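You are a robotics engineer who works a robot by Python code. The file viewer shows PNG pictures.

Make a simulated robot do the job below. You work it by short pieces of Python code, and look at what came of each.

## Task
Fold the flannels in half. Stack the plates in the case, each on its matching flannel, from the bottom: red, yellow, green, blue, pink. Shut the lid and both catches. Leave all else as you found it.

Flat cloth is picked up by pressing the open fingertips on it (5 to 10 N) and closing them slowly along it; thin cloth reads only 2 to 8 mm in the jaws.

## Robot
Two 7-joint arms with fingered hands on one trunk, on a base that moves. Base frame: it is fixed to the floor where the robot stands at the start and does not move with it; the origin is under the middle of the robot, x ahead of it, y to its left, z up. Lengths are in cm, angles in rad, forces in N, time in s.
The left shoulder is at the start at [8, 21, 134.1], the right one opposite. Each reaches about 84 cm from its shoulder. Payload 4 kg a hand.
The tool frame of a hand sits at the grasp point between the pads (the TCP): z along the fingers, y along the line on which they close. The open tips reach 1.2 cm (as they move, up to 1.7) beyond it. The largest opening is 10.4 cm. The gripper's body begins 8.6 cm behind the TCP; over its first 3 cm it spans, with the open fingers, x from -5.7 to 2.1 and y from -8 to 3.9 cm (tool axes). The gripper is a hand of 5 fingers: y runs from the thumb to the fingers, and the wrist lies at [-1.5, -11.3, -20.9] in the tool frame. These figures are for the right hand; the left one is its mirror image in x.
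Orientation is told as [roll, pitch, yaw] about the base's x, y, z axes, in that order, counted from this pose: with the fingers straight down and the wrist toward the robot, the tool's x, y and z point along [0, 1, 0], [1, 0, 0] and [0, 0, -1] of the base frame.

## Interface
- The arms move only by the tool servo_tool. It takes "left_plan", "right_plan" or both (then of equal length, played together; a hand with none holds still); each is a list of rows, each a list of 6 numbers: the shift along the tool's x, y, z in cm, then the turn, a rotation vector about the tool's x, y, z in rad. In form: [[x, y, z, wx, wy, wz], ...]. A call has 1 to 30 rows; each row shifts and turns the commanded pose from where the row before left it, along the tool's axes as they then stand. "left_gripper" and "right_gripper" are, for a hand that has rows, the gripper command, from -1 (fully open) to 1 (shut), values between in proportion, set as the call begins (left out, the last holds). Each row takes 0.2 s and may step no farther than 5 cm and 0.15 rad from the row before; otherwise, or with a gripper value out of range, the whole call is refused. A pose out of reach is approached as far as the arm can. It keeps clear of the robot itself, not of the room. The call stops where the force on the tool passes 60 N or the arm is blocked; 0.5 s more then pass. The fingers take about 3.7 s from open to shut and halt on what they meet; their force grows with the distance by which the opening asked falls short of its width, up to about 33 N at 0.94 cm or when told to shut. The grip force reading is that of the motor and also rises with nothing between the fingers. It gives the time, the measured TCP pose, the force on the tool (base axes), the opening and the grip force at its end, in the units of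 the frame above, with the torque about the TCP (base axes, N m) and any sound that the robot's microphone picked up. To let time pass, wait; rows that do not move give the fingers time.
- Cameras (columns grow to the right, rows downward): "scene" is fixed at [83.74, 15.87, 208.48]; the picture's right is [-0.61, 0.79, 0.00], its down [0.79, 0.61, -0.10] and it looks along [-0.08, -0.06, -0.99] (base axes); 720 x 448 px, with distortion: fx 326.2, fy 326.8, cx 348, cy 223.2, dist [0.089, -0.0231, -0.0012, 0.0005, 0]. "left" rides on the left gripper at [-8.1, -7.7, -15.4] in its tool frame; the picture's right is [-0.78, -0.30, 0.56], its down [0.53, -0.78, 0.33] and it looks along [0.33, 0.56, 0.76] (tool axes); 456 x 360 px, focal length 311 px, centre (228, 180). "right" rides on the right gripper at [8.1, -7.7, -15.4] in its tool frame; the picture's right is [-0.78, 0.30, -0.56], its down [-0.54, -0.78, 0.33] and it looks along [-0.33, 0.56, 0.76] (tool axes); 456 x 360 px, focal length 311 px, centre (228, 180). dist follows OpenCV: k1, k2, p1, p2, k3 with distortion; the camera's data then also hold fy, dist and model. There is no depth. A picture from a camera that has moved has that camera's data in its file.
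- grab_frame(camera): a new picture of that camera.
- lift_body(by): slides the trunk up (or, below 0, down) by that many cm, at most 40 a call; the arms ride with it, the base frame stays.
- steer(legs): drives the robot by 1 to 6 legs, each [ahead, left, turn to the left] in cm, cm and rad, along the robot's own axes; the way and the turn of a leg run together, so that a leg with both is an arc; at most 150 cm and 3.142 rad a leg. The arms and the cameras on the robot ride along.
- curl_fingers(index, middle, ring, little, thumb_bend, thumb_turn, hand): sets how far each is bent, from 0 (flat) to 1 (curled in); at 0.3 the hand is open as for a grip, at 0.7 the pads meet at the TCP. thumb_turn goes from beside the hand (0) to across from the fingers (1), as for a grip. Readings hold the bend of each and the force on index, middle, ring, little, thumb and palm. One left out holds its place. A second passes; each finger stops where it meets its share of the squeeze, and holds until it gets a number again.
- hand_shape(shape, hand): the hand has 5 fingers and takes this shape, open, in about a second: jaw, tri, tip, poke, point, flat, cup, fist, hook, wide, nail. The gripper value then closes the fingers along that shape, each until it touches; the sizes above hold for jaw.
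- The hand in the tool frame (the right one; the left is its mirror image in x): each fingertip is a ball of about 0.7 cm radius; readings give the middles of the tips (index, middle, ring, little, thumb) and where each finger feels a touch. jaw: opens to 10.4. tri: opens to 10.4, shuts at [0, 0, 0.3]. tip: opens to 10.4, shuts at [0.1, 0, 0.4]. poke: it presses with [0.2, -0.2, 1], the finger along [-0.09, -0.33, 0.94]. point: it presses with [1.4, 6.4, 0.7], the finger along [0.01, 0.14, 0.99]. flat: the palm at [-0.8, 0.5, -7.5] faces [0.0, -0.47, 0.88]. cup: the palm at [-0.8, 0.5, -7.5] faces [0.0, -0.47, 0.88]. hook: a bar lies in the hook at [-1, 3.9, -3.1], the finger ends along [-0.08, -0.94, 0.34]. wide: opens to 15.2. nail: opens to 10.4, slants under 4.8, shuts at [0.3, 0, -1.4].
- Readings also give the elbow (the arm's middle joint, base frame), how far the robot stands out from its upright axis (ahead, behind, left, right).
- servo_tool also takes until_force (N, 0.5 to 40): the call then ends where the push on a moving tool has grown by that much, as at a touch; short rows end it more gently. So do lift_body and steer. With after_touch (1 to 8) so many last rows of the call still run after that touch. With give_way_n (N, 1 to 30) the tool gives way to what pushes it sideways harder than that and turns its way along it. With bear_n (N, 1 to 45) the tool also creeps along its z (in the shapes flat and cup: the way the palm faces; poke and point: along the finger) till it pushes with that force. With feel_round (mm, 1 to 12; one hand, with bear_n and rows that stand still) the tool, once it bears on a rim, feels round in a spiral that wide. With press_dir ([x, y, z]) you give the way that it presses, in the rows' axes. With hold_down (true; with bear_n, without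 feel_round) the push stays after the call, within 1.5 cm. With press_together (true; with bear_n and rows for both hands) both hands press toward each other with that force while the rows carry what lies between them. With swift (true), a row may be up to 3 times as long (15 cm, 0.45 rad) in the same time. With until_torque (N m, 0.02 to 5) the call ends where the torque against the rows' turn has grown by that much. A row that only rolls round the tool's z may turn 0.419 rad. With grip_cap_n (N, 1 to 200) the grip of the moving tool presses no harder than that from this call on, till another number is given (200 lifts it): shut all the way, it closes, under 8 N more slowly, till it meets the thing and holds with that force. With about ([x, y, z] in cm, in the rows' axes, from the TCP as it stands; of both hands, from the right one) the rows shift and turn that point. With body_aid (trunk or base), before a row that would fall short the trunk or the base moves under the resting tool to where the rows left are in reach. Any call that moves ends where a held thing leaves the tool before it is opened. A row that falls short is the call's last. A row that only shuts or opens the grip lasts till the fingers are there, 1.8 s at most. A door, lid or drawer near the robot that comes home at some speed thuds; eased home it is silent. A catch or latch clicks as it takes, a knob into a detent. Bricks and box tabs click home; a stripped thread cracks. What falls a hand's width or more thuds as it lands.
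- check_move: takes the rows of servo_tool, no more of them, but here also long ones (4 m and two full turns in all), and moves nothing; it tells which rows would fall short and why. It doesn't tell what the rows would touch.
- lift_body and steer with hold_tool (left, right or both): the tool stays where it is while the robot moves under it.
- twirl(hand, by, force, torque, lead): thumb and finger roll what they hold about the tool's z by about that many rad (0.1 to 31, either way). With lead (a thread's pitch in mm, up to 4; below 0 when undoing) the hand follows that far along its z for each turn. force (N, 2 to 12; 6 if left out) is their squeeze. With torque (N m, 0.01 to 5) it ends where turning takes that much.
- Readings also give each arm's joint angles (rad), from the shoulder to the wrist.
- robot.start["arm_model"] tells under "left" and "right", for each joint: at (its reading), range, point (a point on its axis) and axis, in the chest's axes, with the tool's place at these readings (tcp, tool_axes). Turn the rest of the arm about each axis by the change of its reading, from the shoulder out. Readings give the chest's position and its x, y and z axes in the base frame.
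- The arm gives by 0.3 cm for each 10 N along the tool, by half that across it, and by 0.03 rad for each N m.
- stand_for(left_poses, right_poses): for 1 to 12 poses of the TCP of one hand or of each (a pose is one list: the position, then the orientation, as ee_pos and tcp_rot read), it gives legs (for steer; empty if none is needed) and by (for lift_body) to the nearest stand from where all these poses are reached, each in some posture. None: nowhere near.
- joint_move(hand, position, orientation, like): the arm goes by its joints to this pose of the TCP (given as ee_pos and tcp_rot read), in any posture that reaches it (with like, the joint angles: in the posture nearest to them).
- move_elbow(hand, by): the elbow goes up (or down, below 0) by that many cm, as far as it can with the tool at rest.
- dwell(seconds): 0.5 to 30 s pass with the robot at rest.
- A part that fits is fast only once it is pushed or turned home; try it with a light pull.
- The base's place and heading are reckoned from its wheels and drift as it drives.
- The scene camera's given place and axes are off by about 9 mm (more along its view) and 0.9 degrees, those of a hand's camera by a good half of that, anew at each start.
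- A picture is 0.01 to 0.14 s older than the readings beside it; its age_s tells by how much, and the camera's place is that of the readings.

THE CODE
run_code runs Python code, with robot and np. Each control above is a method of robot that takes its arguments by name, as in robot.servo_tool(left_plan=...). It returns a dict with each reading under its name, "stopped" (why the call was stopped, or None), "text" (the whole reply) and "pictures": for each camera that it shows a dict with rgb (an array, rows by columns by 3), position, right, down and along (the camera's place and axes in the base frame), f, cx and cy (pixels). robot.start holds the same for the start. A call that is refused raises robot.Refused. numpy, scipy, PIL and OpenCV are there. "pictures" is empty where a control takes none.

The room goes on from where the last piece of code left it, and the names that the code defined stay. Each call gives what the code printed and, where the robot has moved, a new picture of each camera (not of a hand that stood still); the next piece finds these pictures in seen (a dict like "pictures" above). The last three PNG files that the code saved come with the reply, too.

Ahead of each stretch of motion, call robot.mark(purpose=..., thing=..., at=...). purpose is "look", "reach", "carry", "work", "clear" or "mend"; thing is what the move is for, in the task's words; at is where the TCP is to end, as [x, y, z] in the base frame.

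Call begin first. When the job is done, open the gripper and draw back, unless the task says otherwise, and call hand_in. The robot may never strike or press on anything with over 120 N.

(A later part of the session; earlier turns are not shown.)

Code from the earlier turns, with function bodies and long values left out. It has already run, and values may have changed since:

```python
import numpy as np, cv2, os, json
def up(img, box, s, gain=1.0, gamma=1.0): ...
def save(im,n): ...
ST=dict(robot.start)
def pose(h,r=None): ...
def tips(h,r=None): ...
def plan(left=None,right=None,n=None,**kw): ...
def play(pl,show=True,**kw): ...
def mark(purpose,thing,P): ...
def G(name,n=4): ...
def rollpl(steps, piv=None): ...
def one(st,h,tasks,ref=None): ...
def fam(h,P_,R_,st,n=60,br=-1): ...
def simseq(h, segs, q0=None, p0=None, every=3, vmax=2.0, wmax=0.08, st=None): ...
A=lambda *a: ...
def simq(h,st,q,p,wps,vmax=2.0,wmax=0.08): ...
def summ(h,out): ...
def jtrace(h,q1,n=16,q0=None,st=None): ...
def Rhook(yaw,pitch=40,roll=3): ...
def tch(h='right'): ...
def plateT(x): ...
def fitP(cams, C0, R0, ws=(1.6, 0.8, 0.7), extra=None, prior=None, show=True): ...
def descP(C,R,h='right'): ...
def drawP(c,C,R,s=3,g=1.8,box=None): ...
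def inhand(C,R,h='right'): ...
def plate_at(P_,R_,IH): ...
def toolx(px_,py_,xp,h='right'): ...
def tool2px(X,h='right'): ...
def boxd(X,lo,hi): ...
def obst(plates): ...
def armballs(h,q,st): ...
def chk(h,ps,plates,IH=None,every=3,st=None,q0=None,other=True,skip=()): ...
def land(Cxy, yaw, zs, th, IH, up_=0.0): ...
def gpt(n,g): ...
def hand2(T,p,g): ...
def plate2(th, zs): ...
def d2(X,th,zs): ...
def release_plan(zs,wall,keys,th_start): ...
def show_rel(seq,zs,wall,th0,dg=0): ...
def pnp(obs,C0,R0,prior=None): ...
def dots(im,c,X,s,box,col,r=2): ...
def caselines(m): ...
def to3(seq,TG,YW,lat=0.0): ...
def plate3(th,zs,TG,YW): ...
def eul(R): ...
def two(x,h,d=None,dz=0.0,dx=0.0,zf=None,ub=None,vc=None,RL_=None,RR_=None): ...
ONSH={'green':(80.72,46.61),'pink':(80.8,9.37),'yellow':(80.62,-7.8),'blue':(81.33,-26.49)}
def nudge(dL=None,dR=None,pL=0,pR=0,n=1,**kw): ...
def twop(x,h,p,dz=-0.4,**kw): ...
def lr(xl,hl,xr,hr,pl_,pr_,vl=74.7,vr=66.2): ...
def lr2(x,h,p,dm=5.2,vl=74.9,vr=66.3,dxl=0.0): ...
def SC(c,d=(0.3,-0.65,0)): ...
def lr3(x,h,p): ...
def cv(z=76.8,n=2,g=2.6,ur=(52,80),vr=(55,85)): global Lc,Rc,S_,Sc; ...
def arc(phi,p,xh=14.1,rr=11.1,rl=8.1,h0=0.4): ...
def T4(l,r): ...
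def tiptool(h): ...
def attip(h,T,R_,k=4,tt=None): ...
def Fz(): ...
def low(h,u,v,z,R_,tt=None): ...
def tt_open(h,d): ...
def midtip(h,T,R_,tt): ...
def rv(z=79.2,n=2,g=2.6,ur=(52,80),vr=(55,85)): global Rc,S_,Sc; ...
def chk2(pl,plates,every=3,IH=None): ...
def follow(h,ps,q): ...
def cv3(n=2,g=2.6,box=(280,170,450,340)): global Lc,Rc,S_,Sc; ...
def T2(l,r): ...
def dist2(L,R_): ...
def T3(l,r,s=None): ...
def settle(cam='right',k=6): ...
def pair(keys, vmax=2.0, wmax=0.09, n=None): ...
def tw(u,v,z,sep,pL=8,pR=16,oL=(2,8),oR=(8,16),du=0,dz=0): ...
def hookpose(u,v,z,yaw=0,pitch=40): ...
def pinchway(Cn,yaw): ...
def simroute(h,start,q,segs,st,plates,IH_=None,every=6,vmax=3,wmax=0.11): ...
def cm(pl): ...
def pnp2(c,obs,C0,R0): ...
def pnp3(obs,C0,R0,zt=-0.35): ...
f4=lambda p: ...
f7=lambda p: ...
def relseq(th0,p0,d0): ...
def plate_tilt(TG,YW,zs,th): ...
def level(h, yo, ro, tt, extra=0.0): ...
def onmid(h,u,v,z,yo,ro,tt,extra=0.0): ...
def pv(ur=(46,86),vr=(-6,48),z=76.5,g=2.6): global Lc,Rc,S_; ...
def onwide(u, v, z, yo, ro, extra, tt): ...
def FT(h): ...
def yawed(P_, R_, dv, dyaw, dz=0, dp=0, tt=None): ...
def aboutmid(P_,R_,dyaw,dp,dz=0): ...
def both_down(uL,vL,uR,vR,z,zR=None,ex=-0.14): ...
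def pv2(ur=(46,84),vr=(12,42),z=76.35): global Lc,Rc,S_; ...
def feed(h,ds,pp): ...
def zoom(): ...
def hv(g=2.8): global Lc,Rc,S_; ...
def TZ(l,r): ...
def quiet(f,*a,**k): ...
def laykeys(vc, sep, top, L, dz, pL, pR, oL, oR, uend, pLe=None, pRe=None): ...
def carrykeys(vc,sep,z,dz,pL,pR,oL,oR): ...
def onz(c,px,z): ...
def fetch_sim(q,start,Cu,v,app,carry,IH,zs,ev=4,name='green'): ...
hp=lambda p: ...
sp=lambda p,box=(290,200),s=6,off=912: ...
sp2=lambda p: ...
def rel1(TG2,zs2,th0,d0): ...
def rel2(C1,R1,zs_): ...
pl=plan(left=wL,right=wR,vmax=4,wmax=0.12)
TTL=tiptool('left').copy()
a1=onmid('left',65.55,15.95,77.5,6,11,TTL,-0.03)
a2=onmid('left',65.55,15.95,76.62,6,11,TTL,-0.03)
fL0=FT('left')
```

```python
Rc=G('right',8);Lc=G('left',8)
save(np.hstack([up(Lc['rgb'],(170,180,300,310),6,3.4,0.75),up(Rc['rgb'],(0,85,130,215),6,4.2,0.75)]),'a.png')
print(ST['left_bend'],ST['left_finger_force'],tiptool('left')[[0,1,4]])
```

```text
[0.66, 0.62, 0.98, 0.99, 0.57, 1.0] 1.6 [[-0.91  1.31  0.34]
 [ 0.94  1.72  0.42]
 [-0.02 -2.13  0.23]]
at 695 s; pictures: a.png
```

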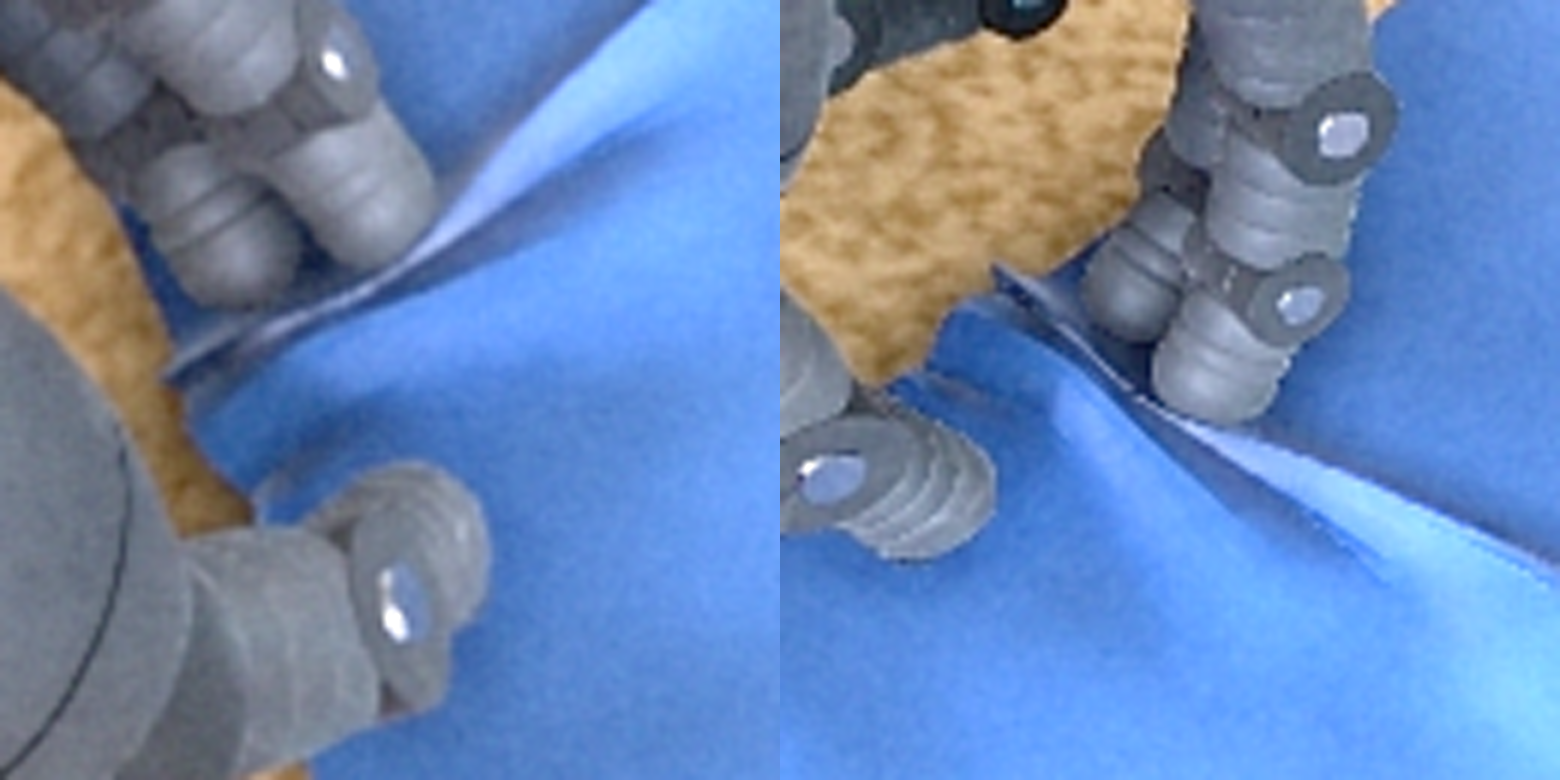

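```python
r=nudge(dL=(0,0,2.0),n=3,show=False)
a0=onmid('left',65.9,16.1,78.9,6,11,TTL,-0.03)
r=play(plan(left=[a0],n=4),left_gripper=0.05,grip_cap_n=200); print(tips('left')[[0,1,4]])
pv2(vr=(-5,25))
```

```text
t 696.8 stopped None stand [ 16.81  39.08   8.35 112.94]
  | left joints allow a turn about the tool's z of: [1.745, -0.873]
  | stops so far: 2, the hardest at 64 N
  left tcp [65.95 16.13 79.34] F [-0.28 -3.07 -0.7 ] gap 4.85 ff [0.1, 0.0, 0.0, 0.0, 0.0, 0.0] el [42.28 49.99 93.8 ] q [-0.69  0.93 -0.73  0.94  0.06 -1.2   1.14]
[[68.94 14.81 79.16]
 [69.22 16.59 78.88]
 [62.75 16.39 79.  ]]
at 697 s; pictures: scene, left, a.png, b.png
```

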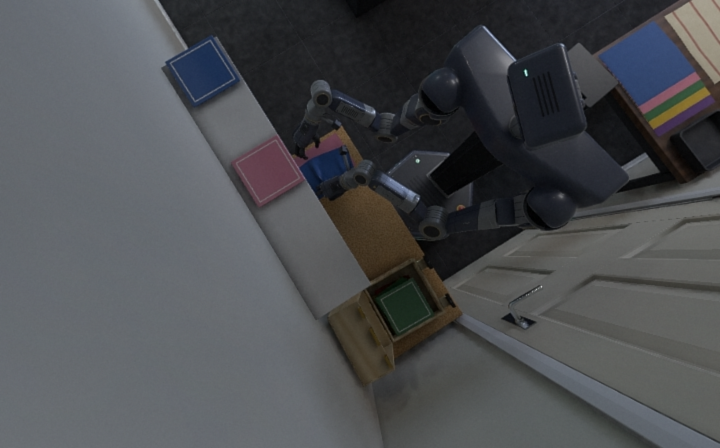

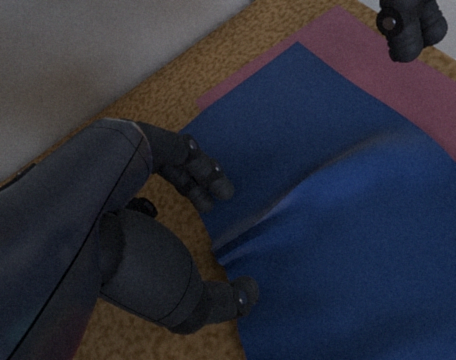

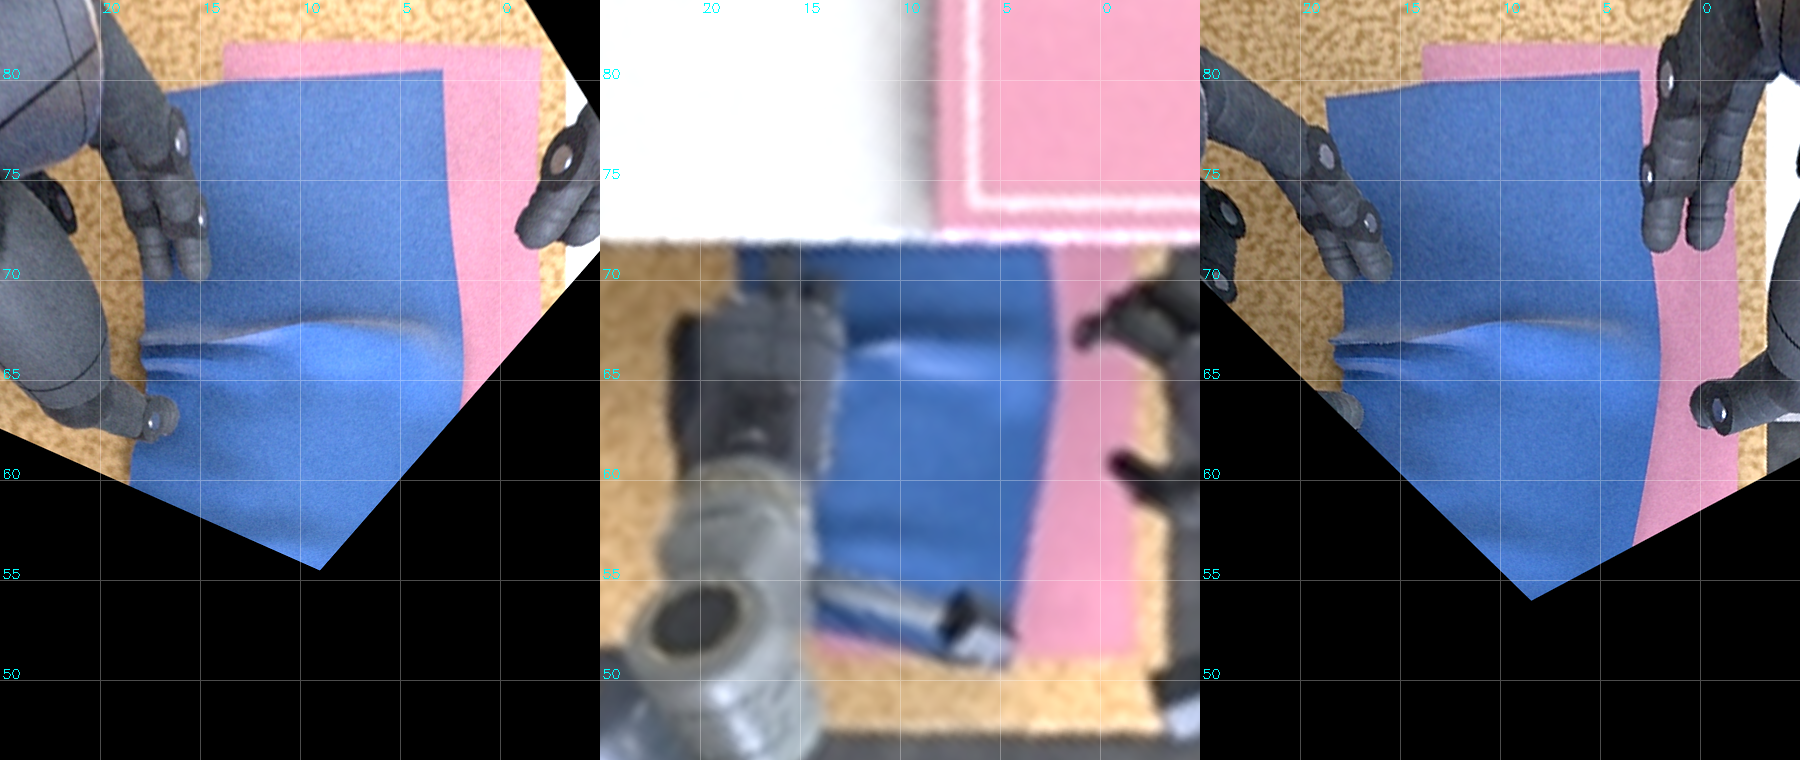

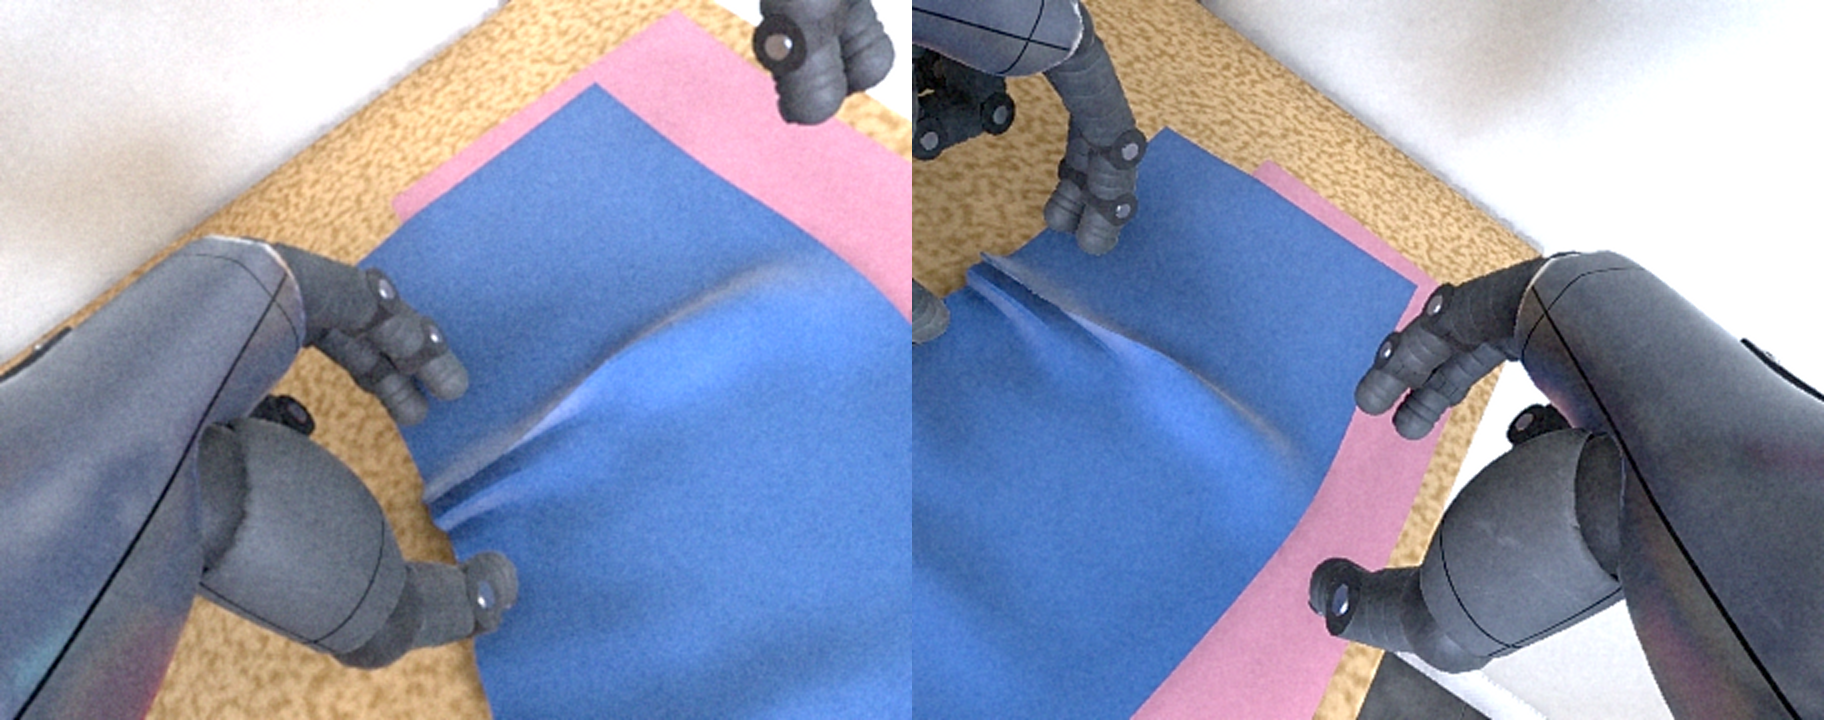

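```python
TTL=tiptool('left').copy()
a1=onmid('left',66.1,16.0,77.5,6,11,TTL,-0.06); a2=onmid('left',66.1,16.0,76.60,6,11,TTL,-0.06)
r=play(plan(left=[a1],vmax=1.2),show=False); fL0=FT('left')
r=play(plan(left=[a2],n=3),show=False); print(FT('left')-fL0); print(tips('left')[[0,1,4]])
r=play({'left':feed('left',[.02,.04,.06,.08,.1],[.2,.5,.8,1.1,1.4])},left_gripper=0.55,grip_cap_n=14); print(FT('left')-fL0); print(tips('left')[[0,1,4]])
pv2(vr=(-5,25)); Rc=G('right',8);Lc=G('left',8)
save(np.hstack([up(Lc['rgb'],(170,180,300,310),6,3.4,0.75),up(Rc['rgb'],(0,85,130,215),6,4.2,0.75)]),'c.png')
```

```text
[0.87 0.53 5.3  0.04 0.4  0.01]
[[69.17 14.78 77.24]
 [69.45 16.56 76.97]
 [62.98 16.35 77.01]]
t 699.8 stopped None stand [ 16.82  39.08   8.35 112.95]
  | left joints allow a turn about the tool's z of: [1.745, -0.873]
  | stops so far: 2, the hardest at 64 N
  left tcp [66.21 16.11 77.09] F [ 2.   -1.73  1.7 ] gap 1.75 ff [0.0, 0.2, 0.0, 0.0, 0.1, 0.0] el [41.63 50.29 93.  ] q [-0.69  0.89 -0.74  0.91  0.   -1.12  1.19]
[ 0.66  0.24  0.9   0.04 -0.24 -0.07]
[[67.44 15.14 77.04]
 [67.47 16.89 76.81]
 [65.22 16.07 77.04]]
at 700 s; pictures: scene, left, a.png, b.png, c.png
```

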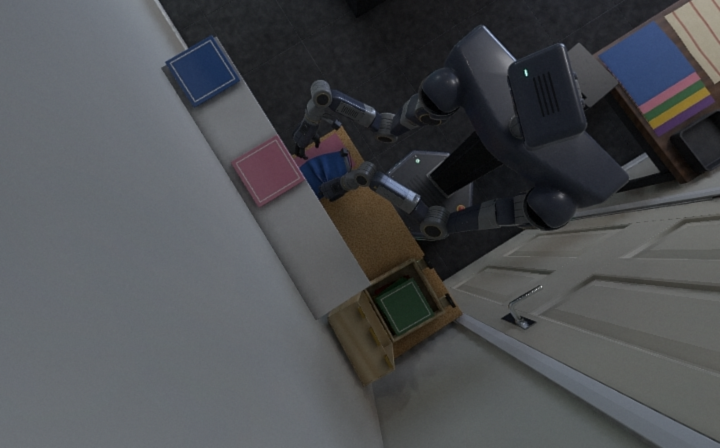

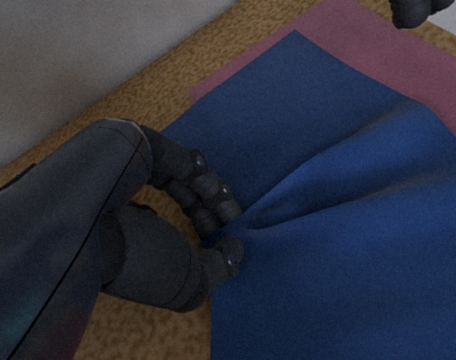

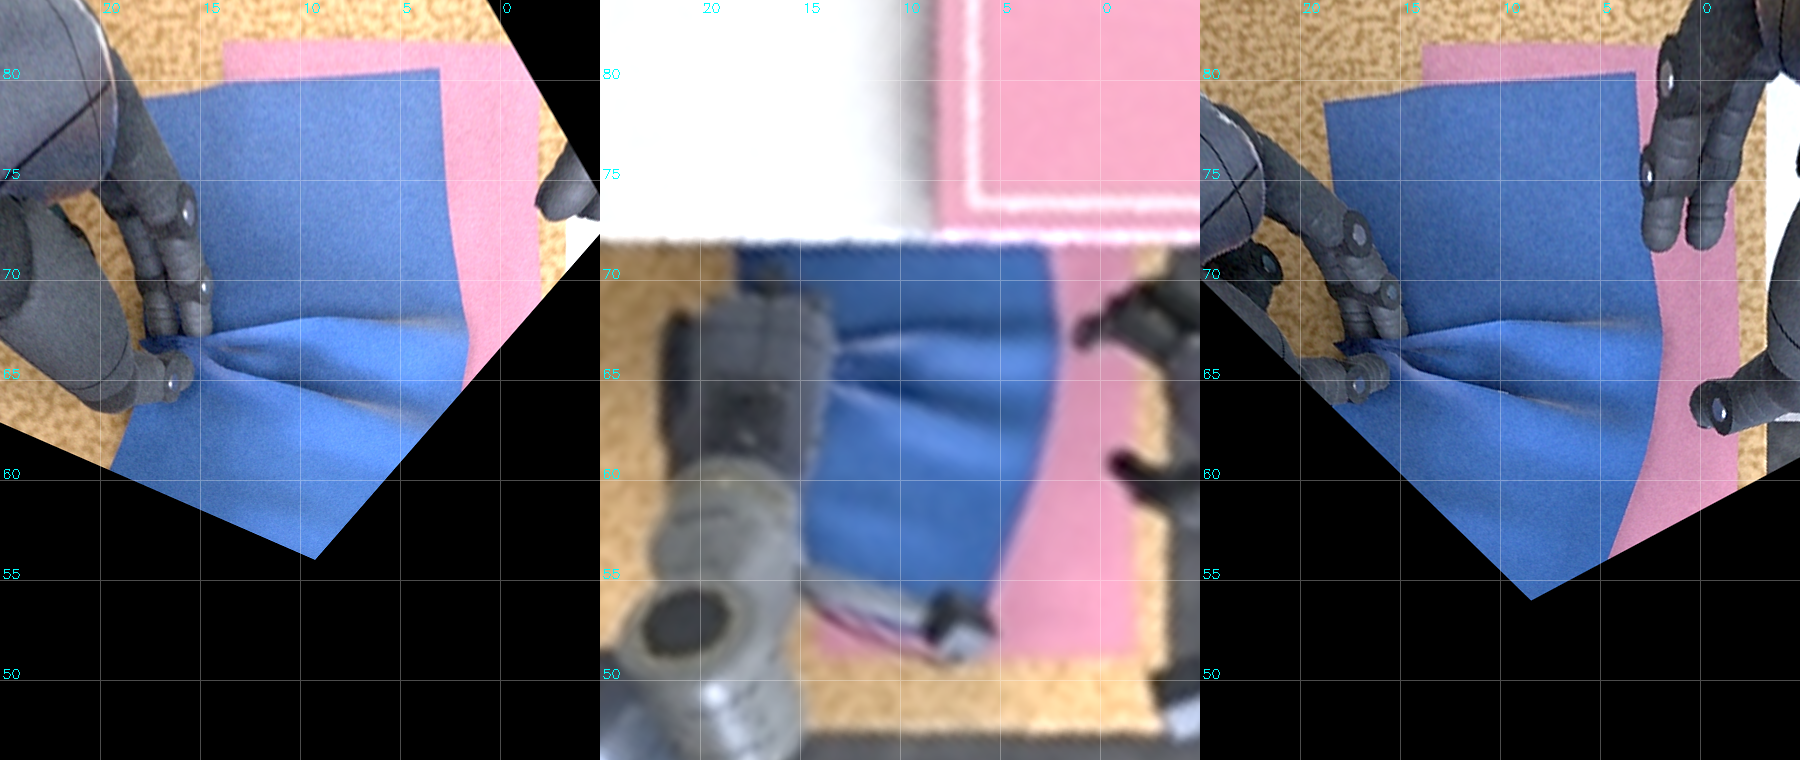

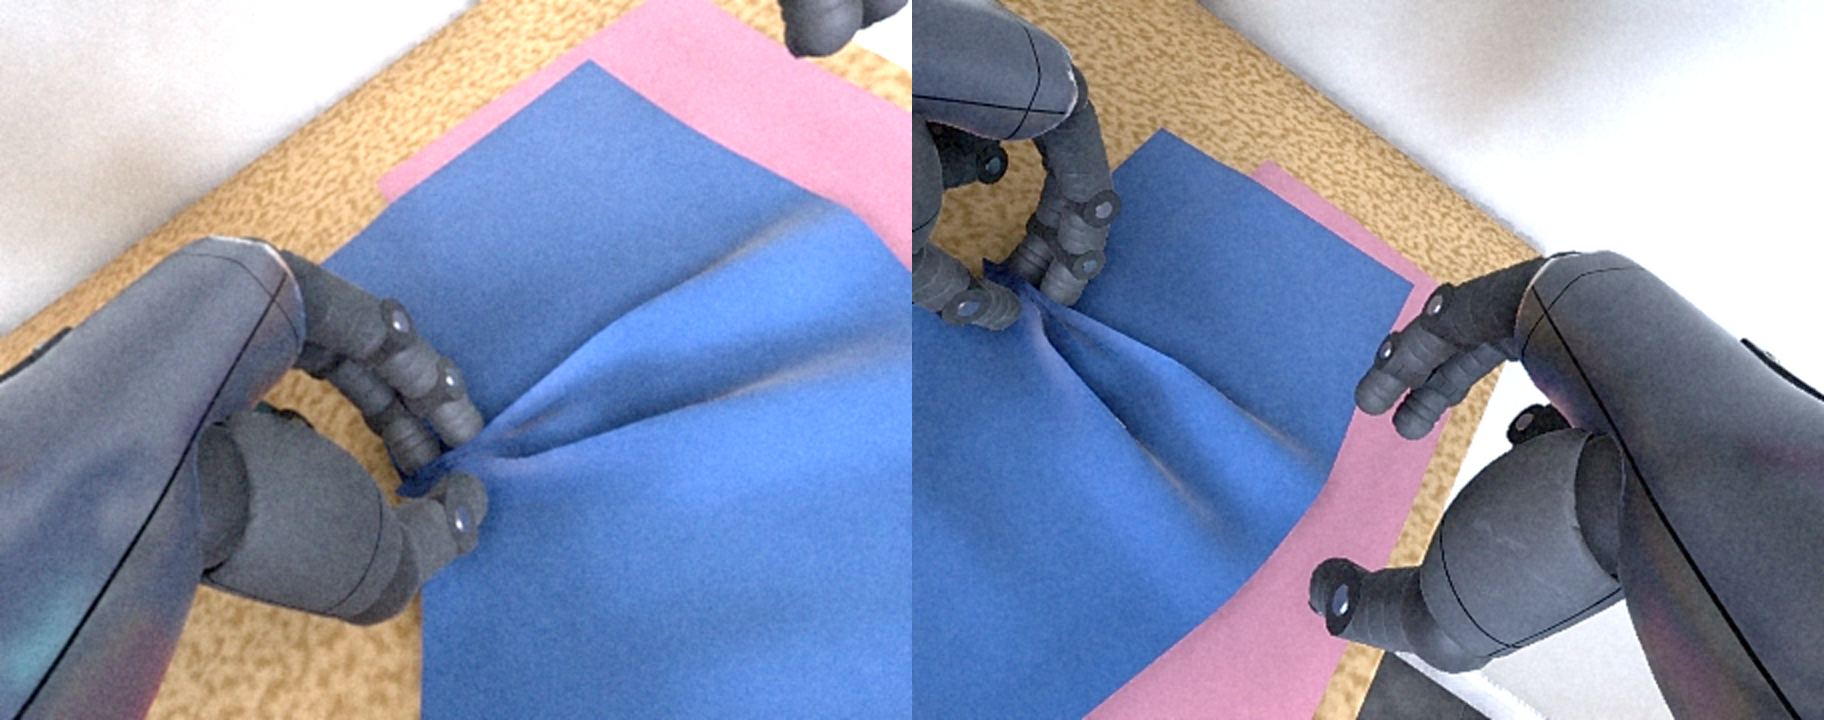

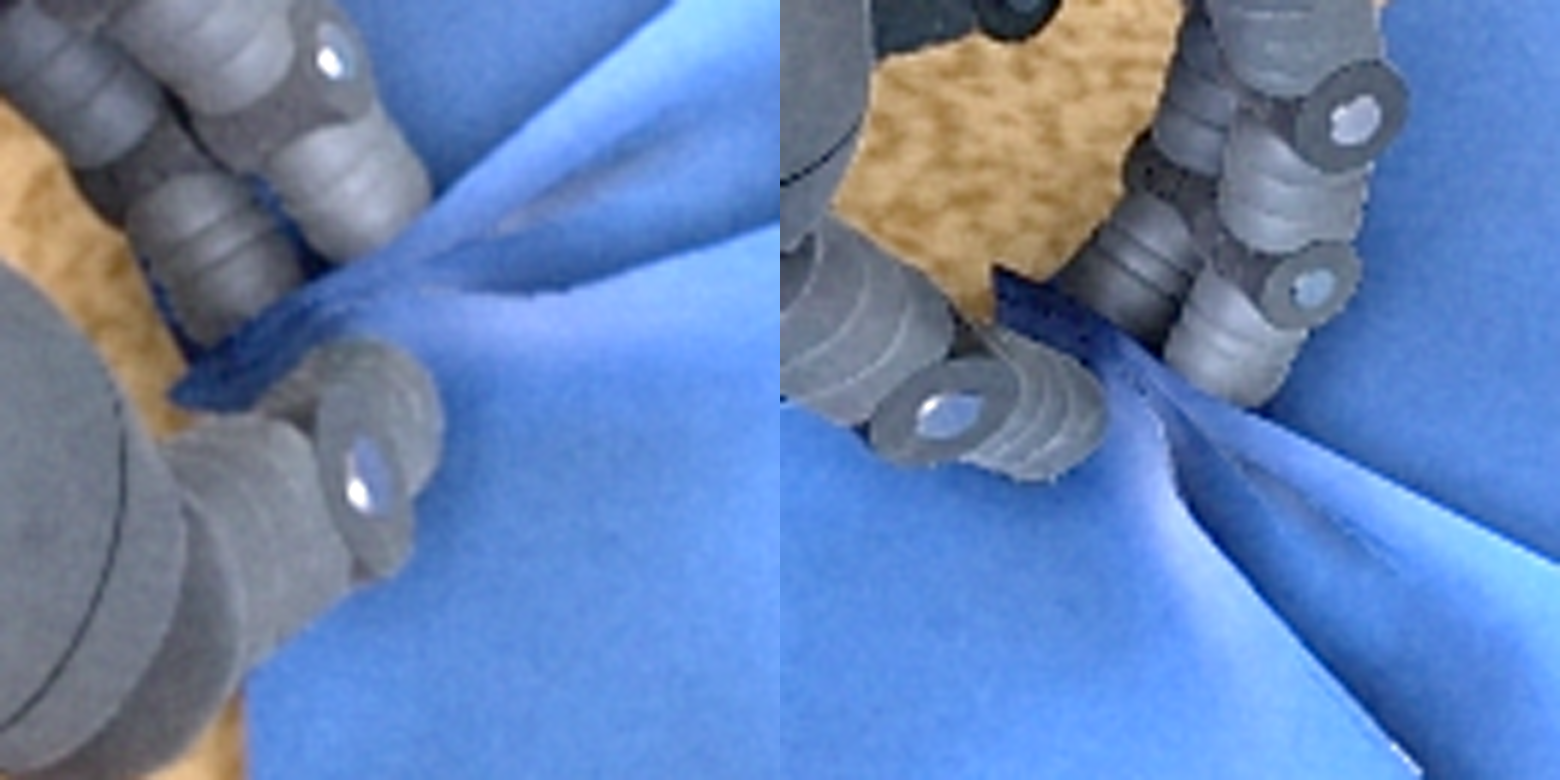

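```python
r=play({'left':feed('left',[.08,.12,.14,.15,.15,.15],[.2,.4,.6,.8,1.0,1.1])},left_gripper=1.0,grip_cap_n=14); print(ST['left_finger_force'],FT('left')-fL0,tips('left')[[0,1,4]])
if ST['left_finger_gap']>0.15:
    r=nudge(dL=(0,0.5,2.5),n=5); print(tips('left')[[0,1,4]])
pv2(vr=(-5,25)); Rc=G('right',8);Lc=G('left',8)
save(np.hstack([up(Lc['rgb'],(170,180,300,310),6,3.4,0.75),up(Rc['rgb'],(0,65,130,195),6,4.2,0.75)]),'c.png')
```

```text
t 701.6 stopped None stand [ 16.81  39.08   8.35 112.95]
  | left joints allow a turn about the tool's z of: [1.745, -0.873]
  | stops so far: 2, the hardest at 64 N
  left tcp [66.33 16.11 77.22] F [ 4.74 -1.38  4.7 ] gap 0.8 ff [0.1, 3.3, 0.0, 0.0, 0.0, 0.0] el [41.5  50.34 92.9 ] q [-0.69  0.89 -0.75  0.91 -0.03 -1.12  1.21]
13.8 [ 3.4   0.58  3.9  -0.03 -0.19 -0.11] [[66.99 15.2  77.13]
 [67.45 16.81 76.83]
 [65.65 16.04 77.08]]
t 703.0 stopped None stand [ 16.81  39.08   8.35 112.94]
  | left joints allow a turn about the tool's z of: [1.92, -0.873]
  | stops so far: 2, the hardest at 64 N
  left tcp [66.16 16.63 79.34] F [ 0.43 -3.56  0.9 ] gap 0.61 ff [0.1, 0.0, 0.0, 0.1, 0.0, 0.0] el [41.85 50.58 93.  ] q [-0.68  0.9  -0.74  0.98 -0.01 -1.19  1.17]
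[[66.8  15.6  79.28]
 [67.01 17.34 78.82]
 [65.39 16.59 79.06]]
at 703 s; pictures: scene, left, a.png, b.png, c.png
```

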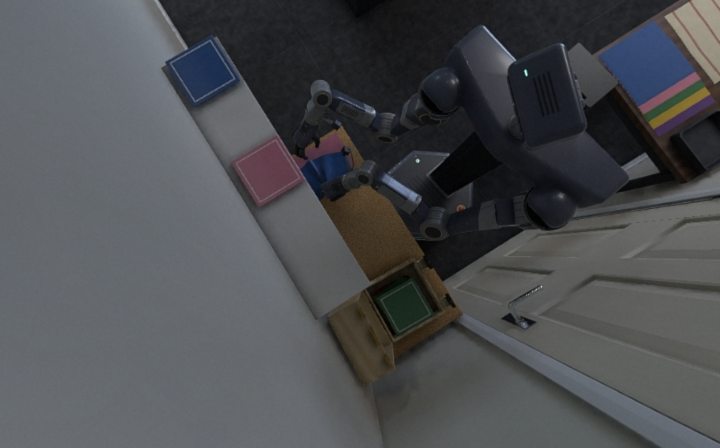

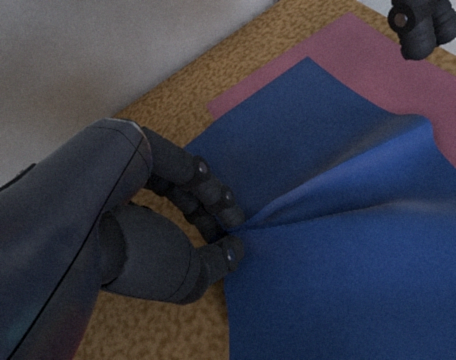

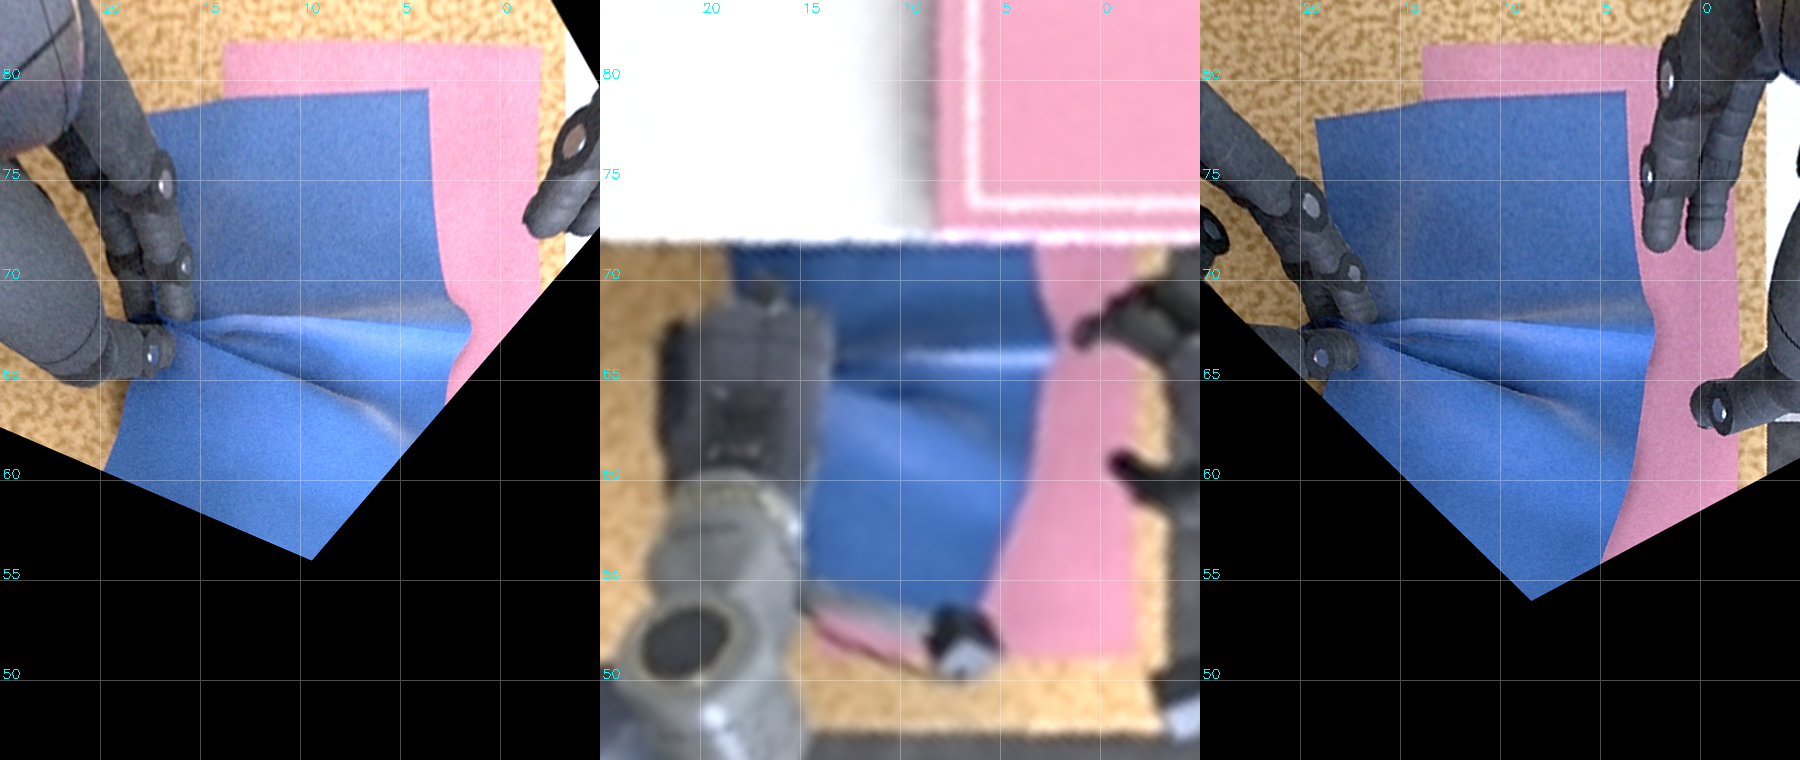

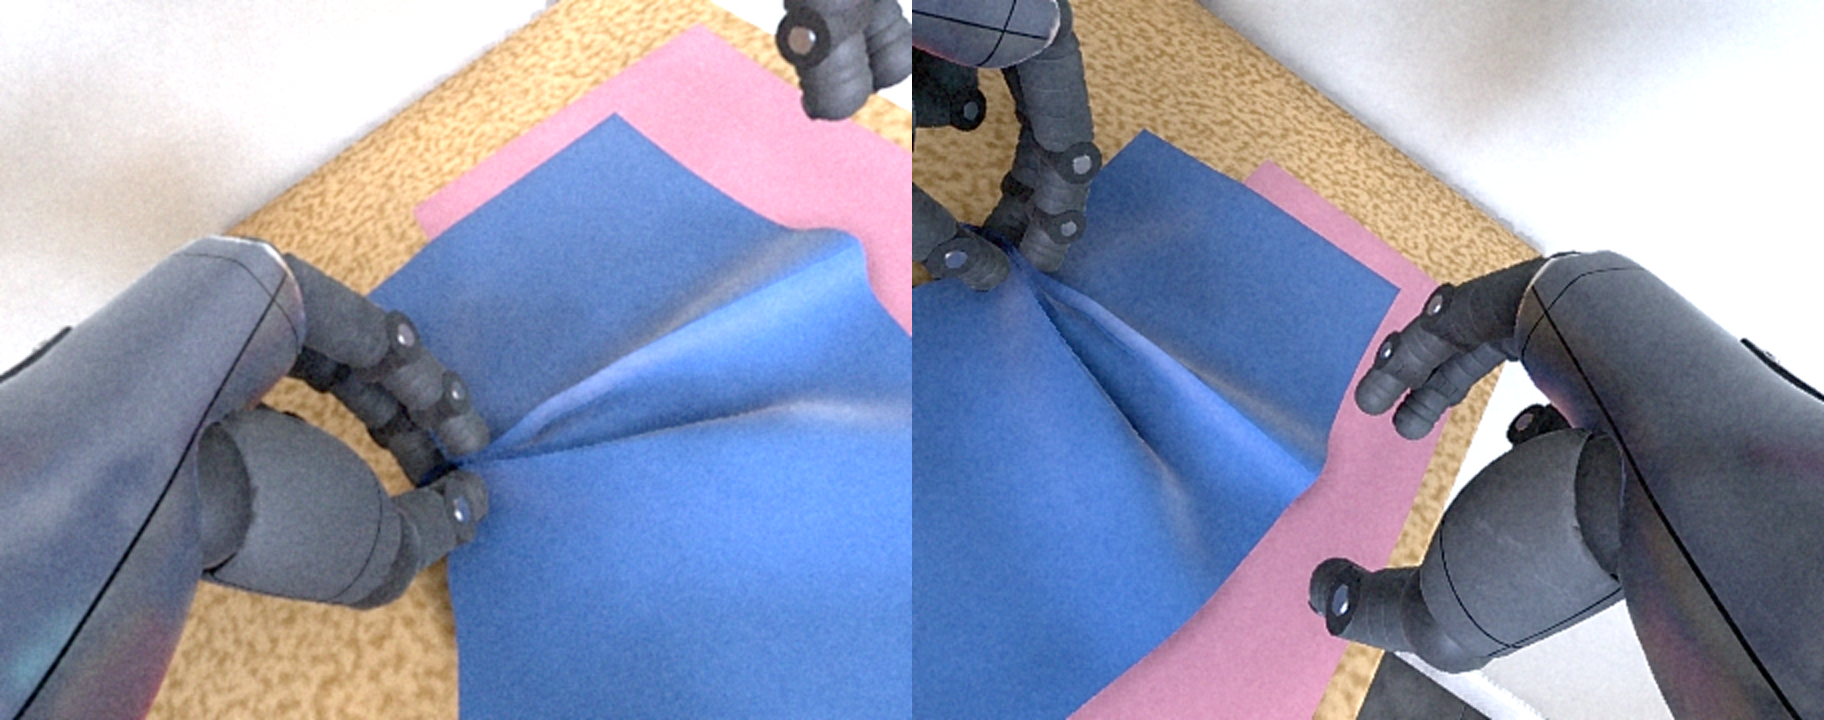

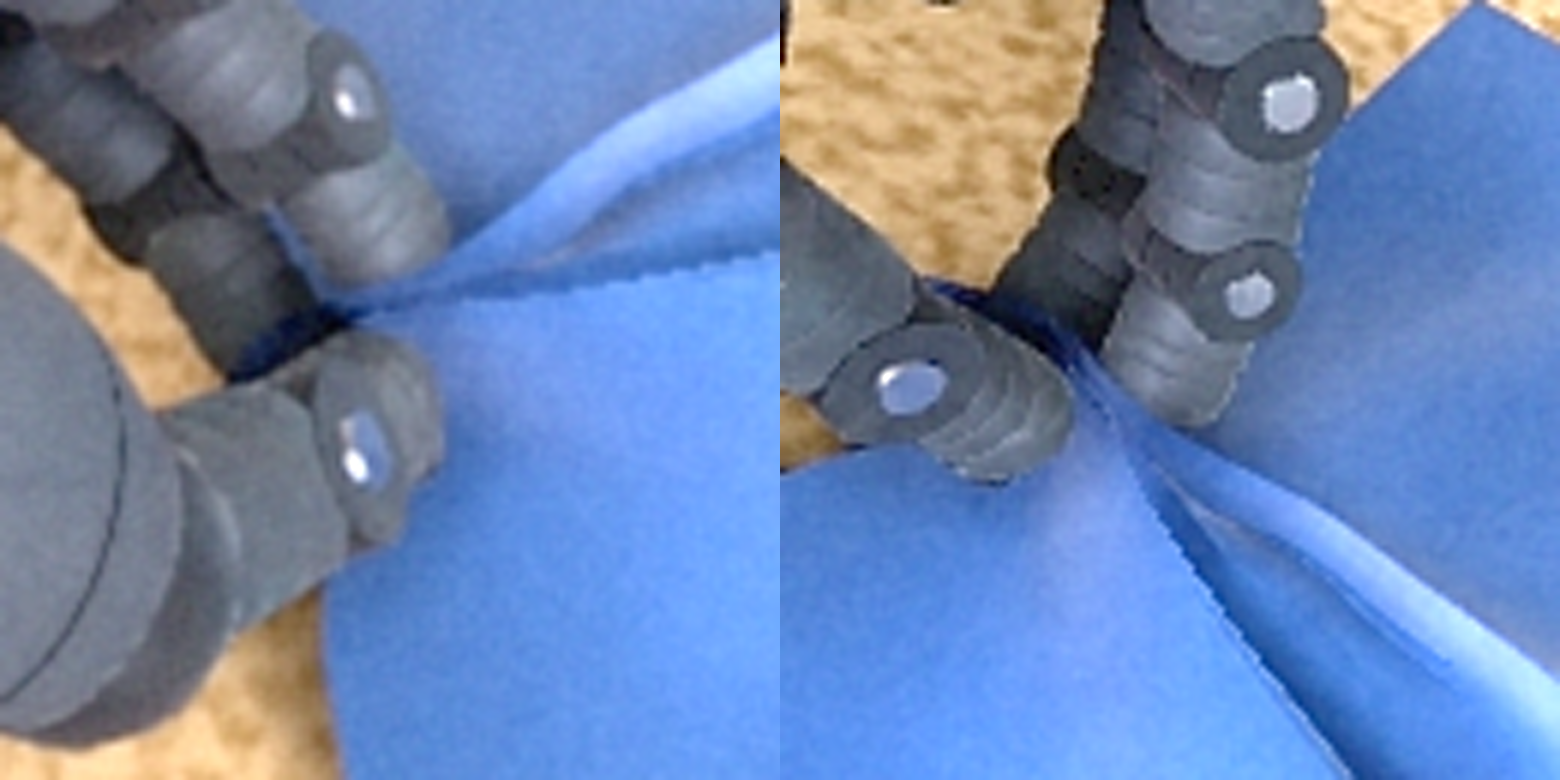

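```python
mark('work','blue flannel',A(65.5,21,80))
PL,RL=pose('left'); PR,RR=pose('right')
pl=plan(left=[(PL+A(-0.7,4.0,0.6),RL)],right=[(PR+A(0,3.5,-0.5),RR)],vmax=1.0); print(quiet(chk2,pl,ONSH),cm(pl)[0])
r=play(pl); pv2(vr=(-3,27))
```

```text
1.762403196028643 every row is in reach
t 704.7 stopped None stand [ 16.81  39.08   8.35 112.94]
  | left joints allow a turn about the tool's z of: [2.094, -1.222]
  | right joints allow a turn about the tool's z of: [1.571, -2.793]
  | stops so far: 2, the hardest at 64 N
  left tcp [65.5  20.57 79.99] F [ 0.56 -2.45  0.4 ] gap 0.61 ff [0.1, 0.0, 0.0, 0.0, 0.0, 0.0] el [40.98 53.78 91.  ] q [-0.56  0.8  -0.74  1.18 -0.02 -1.26  1.11]
  right tcp [64.6   5.   82.58] F [ 0.18 -0.79  0.2 ] gap 4.6 ff [0.1, 0.1, 0.0, 0.0, 0.0, 0.0] el [33.89 12.44 84.3 ] q [ 0.96  0.37 -0.11  1.76  0.71 -1.71 -0.56]
at 705 s; pictures: scene, right, left, a.png, b.png
```

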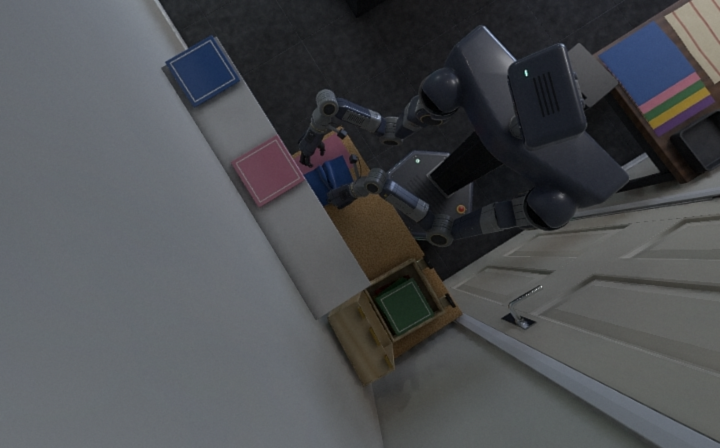

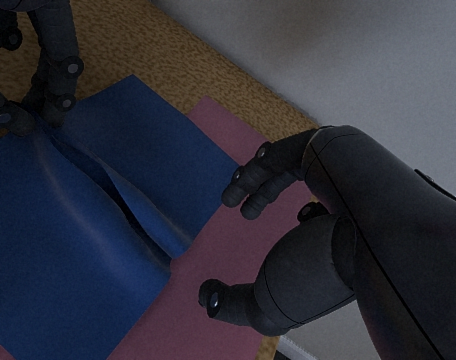

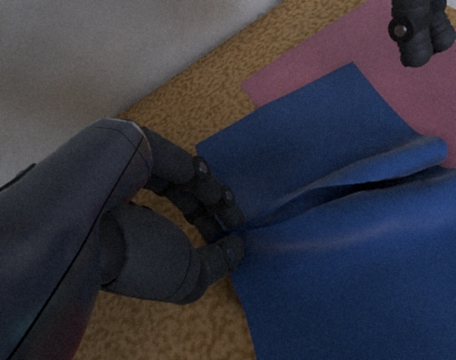

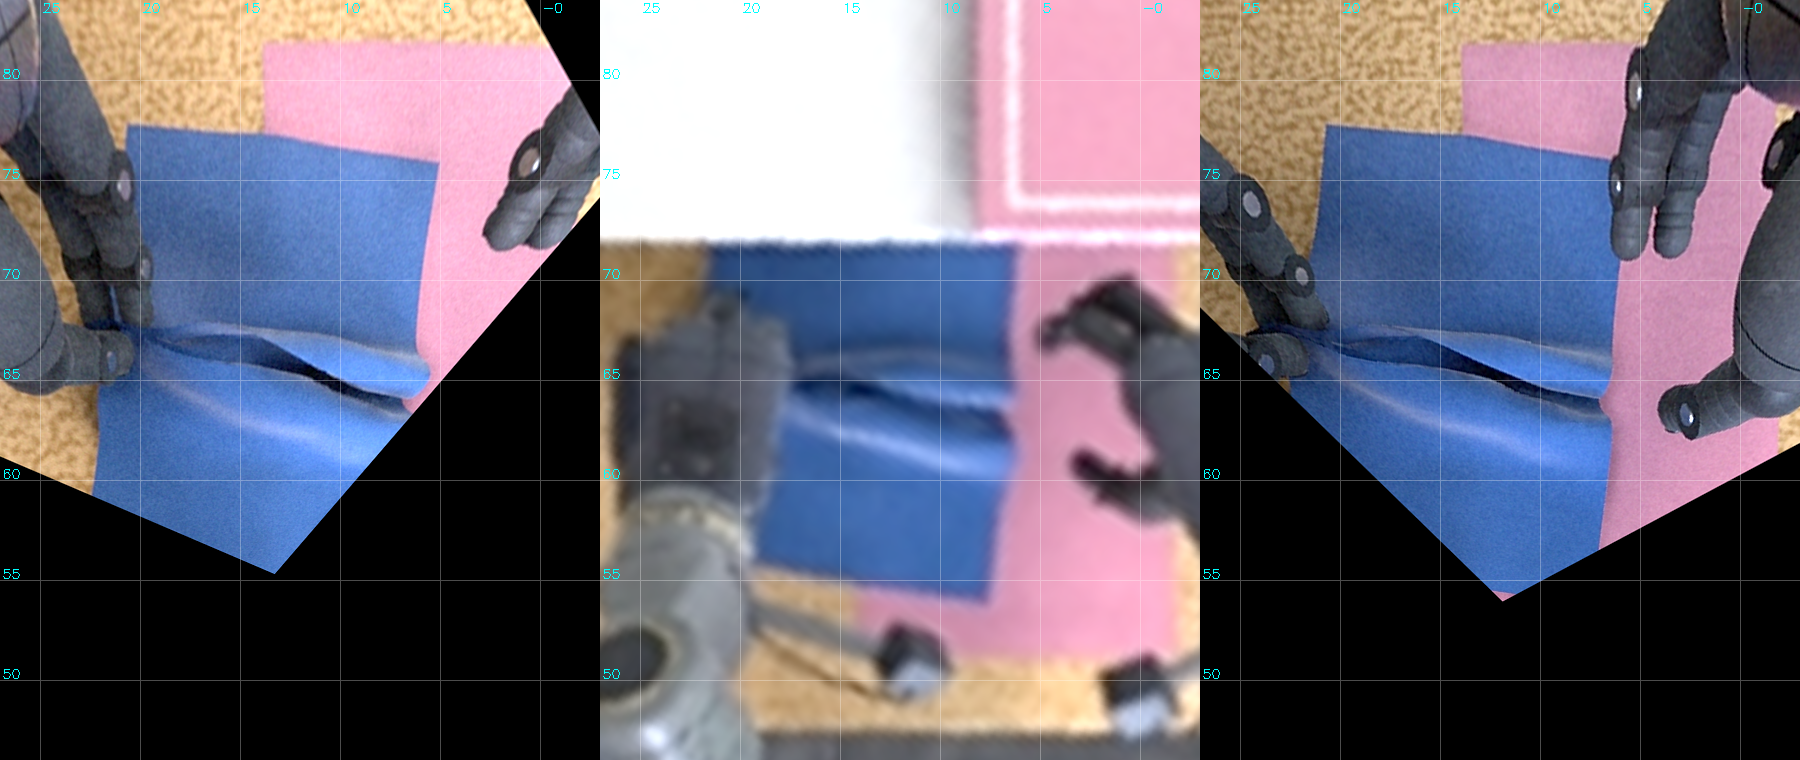

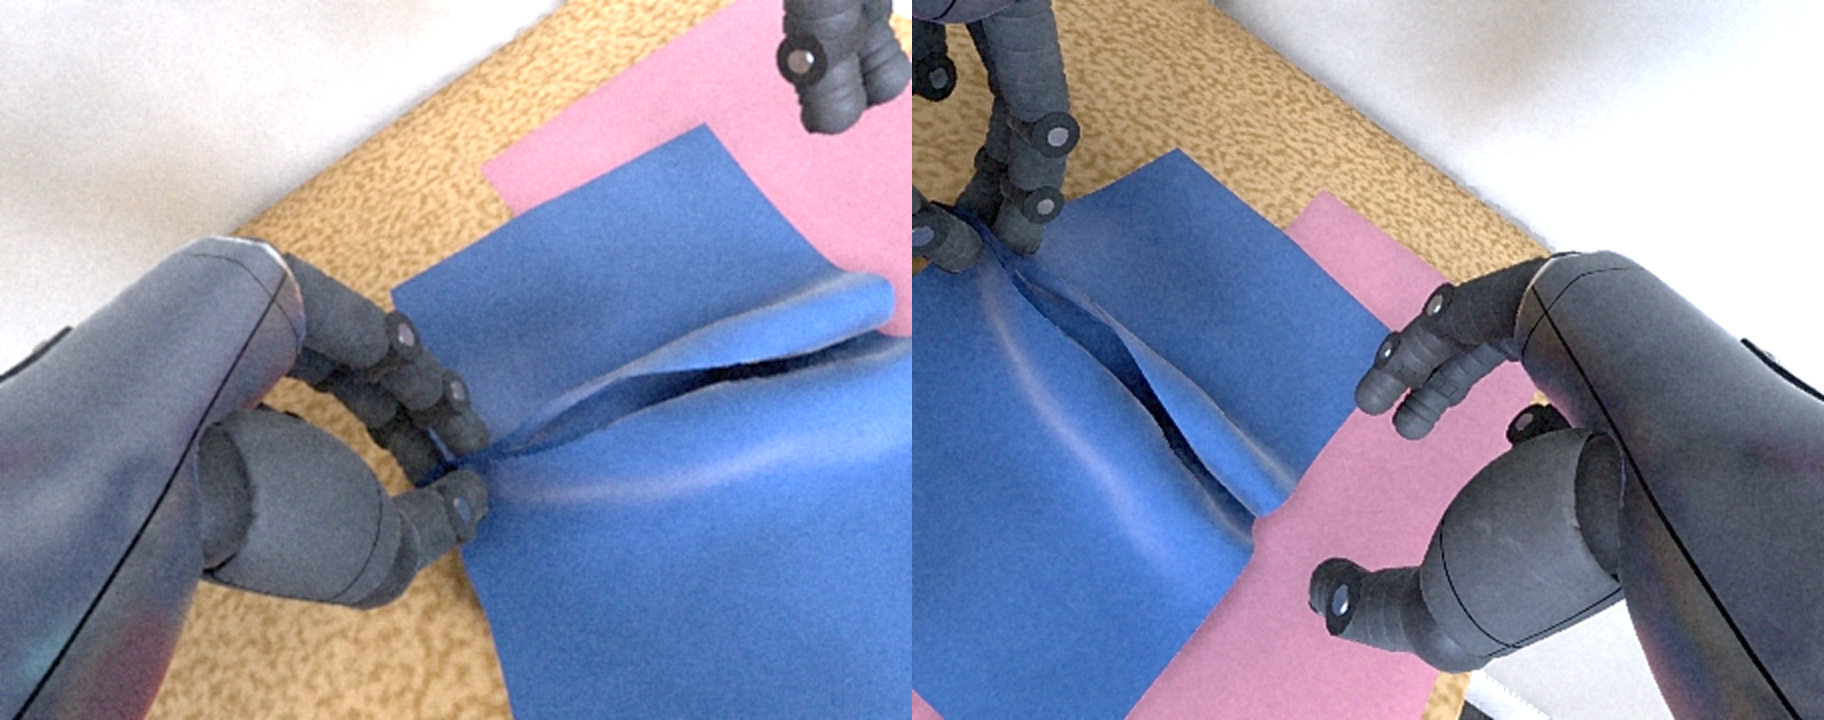

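```python
PL,RL=pose('left')
pl=plan(left=[(PL+A(-2.8,0.0,-0.8),RL)],vmax=0.8); print(quiet(chk2,pl,ONSH),cm(pl)[0])
r=play(pl); pv2(vr=(-3,27))
```

```text
1.5728062410316284 every row is in reach
t 706.4 stopped None stand [ 16.81  39.08   8.35 112.92]
  | left joints allow a turn about the tool's z of: [2.443, -1.396]
  | stops so far: 2, the hardest at 64 N
  left tcp [62.67 20.59 79.11] F [ 0.37 -1.04  0.  ] gap 0.61 ff [0.1, 0.0, 0.1, 0.1, 0.0, 0.0] el [39.89 54.44 89.9 ] q [-0.56  0.74 -0.79  1.26 -0.06 -1.3   1.16]
at 706 s; pictures: scene, left, a.png, b.png
```

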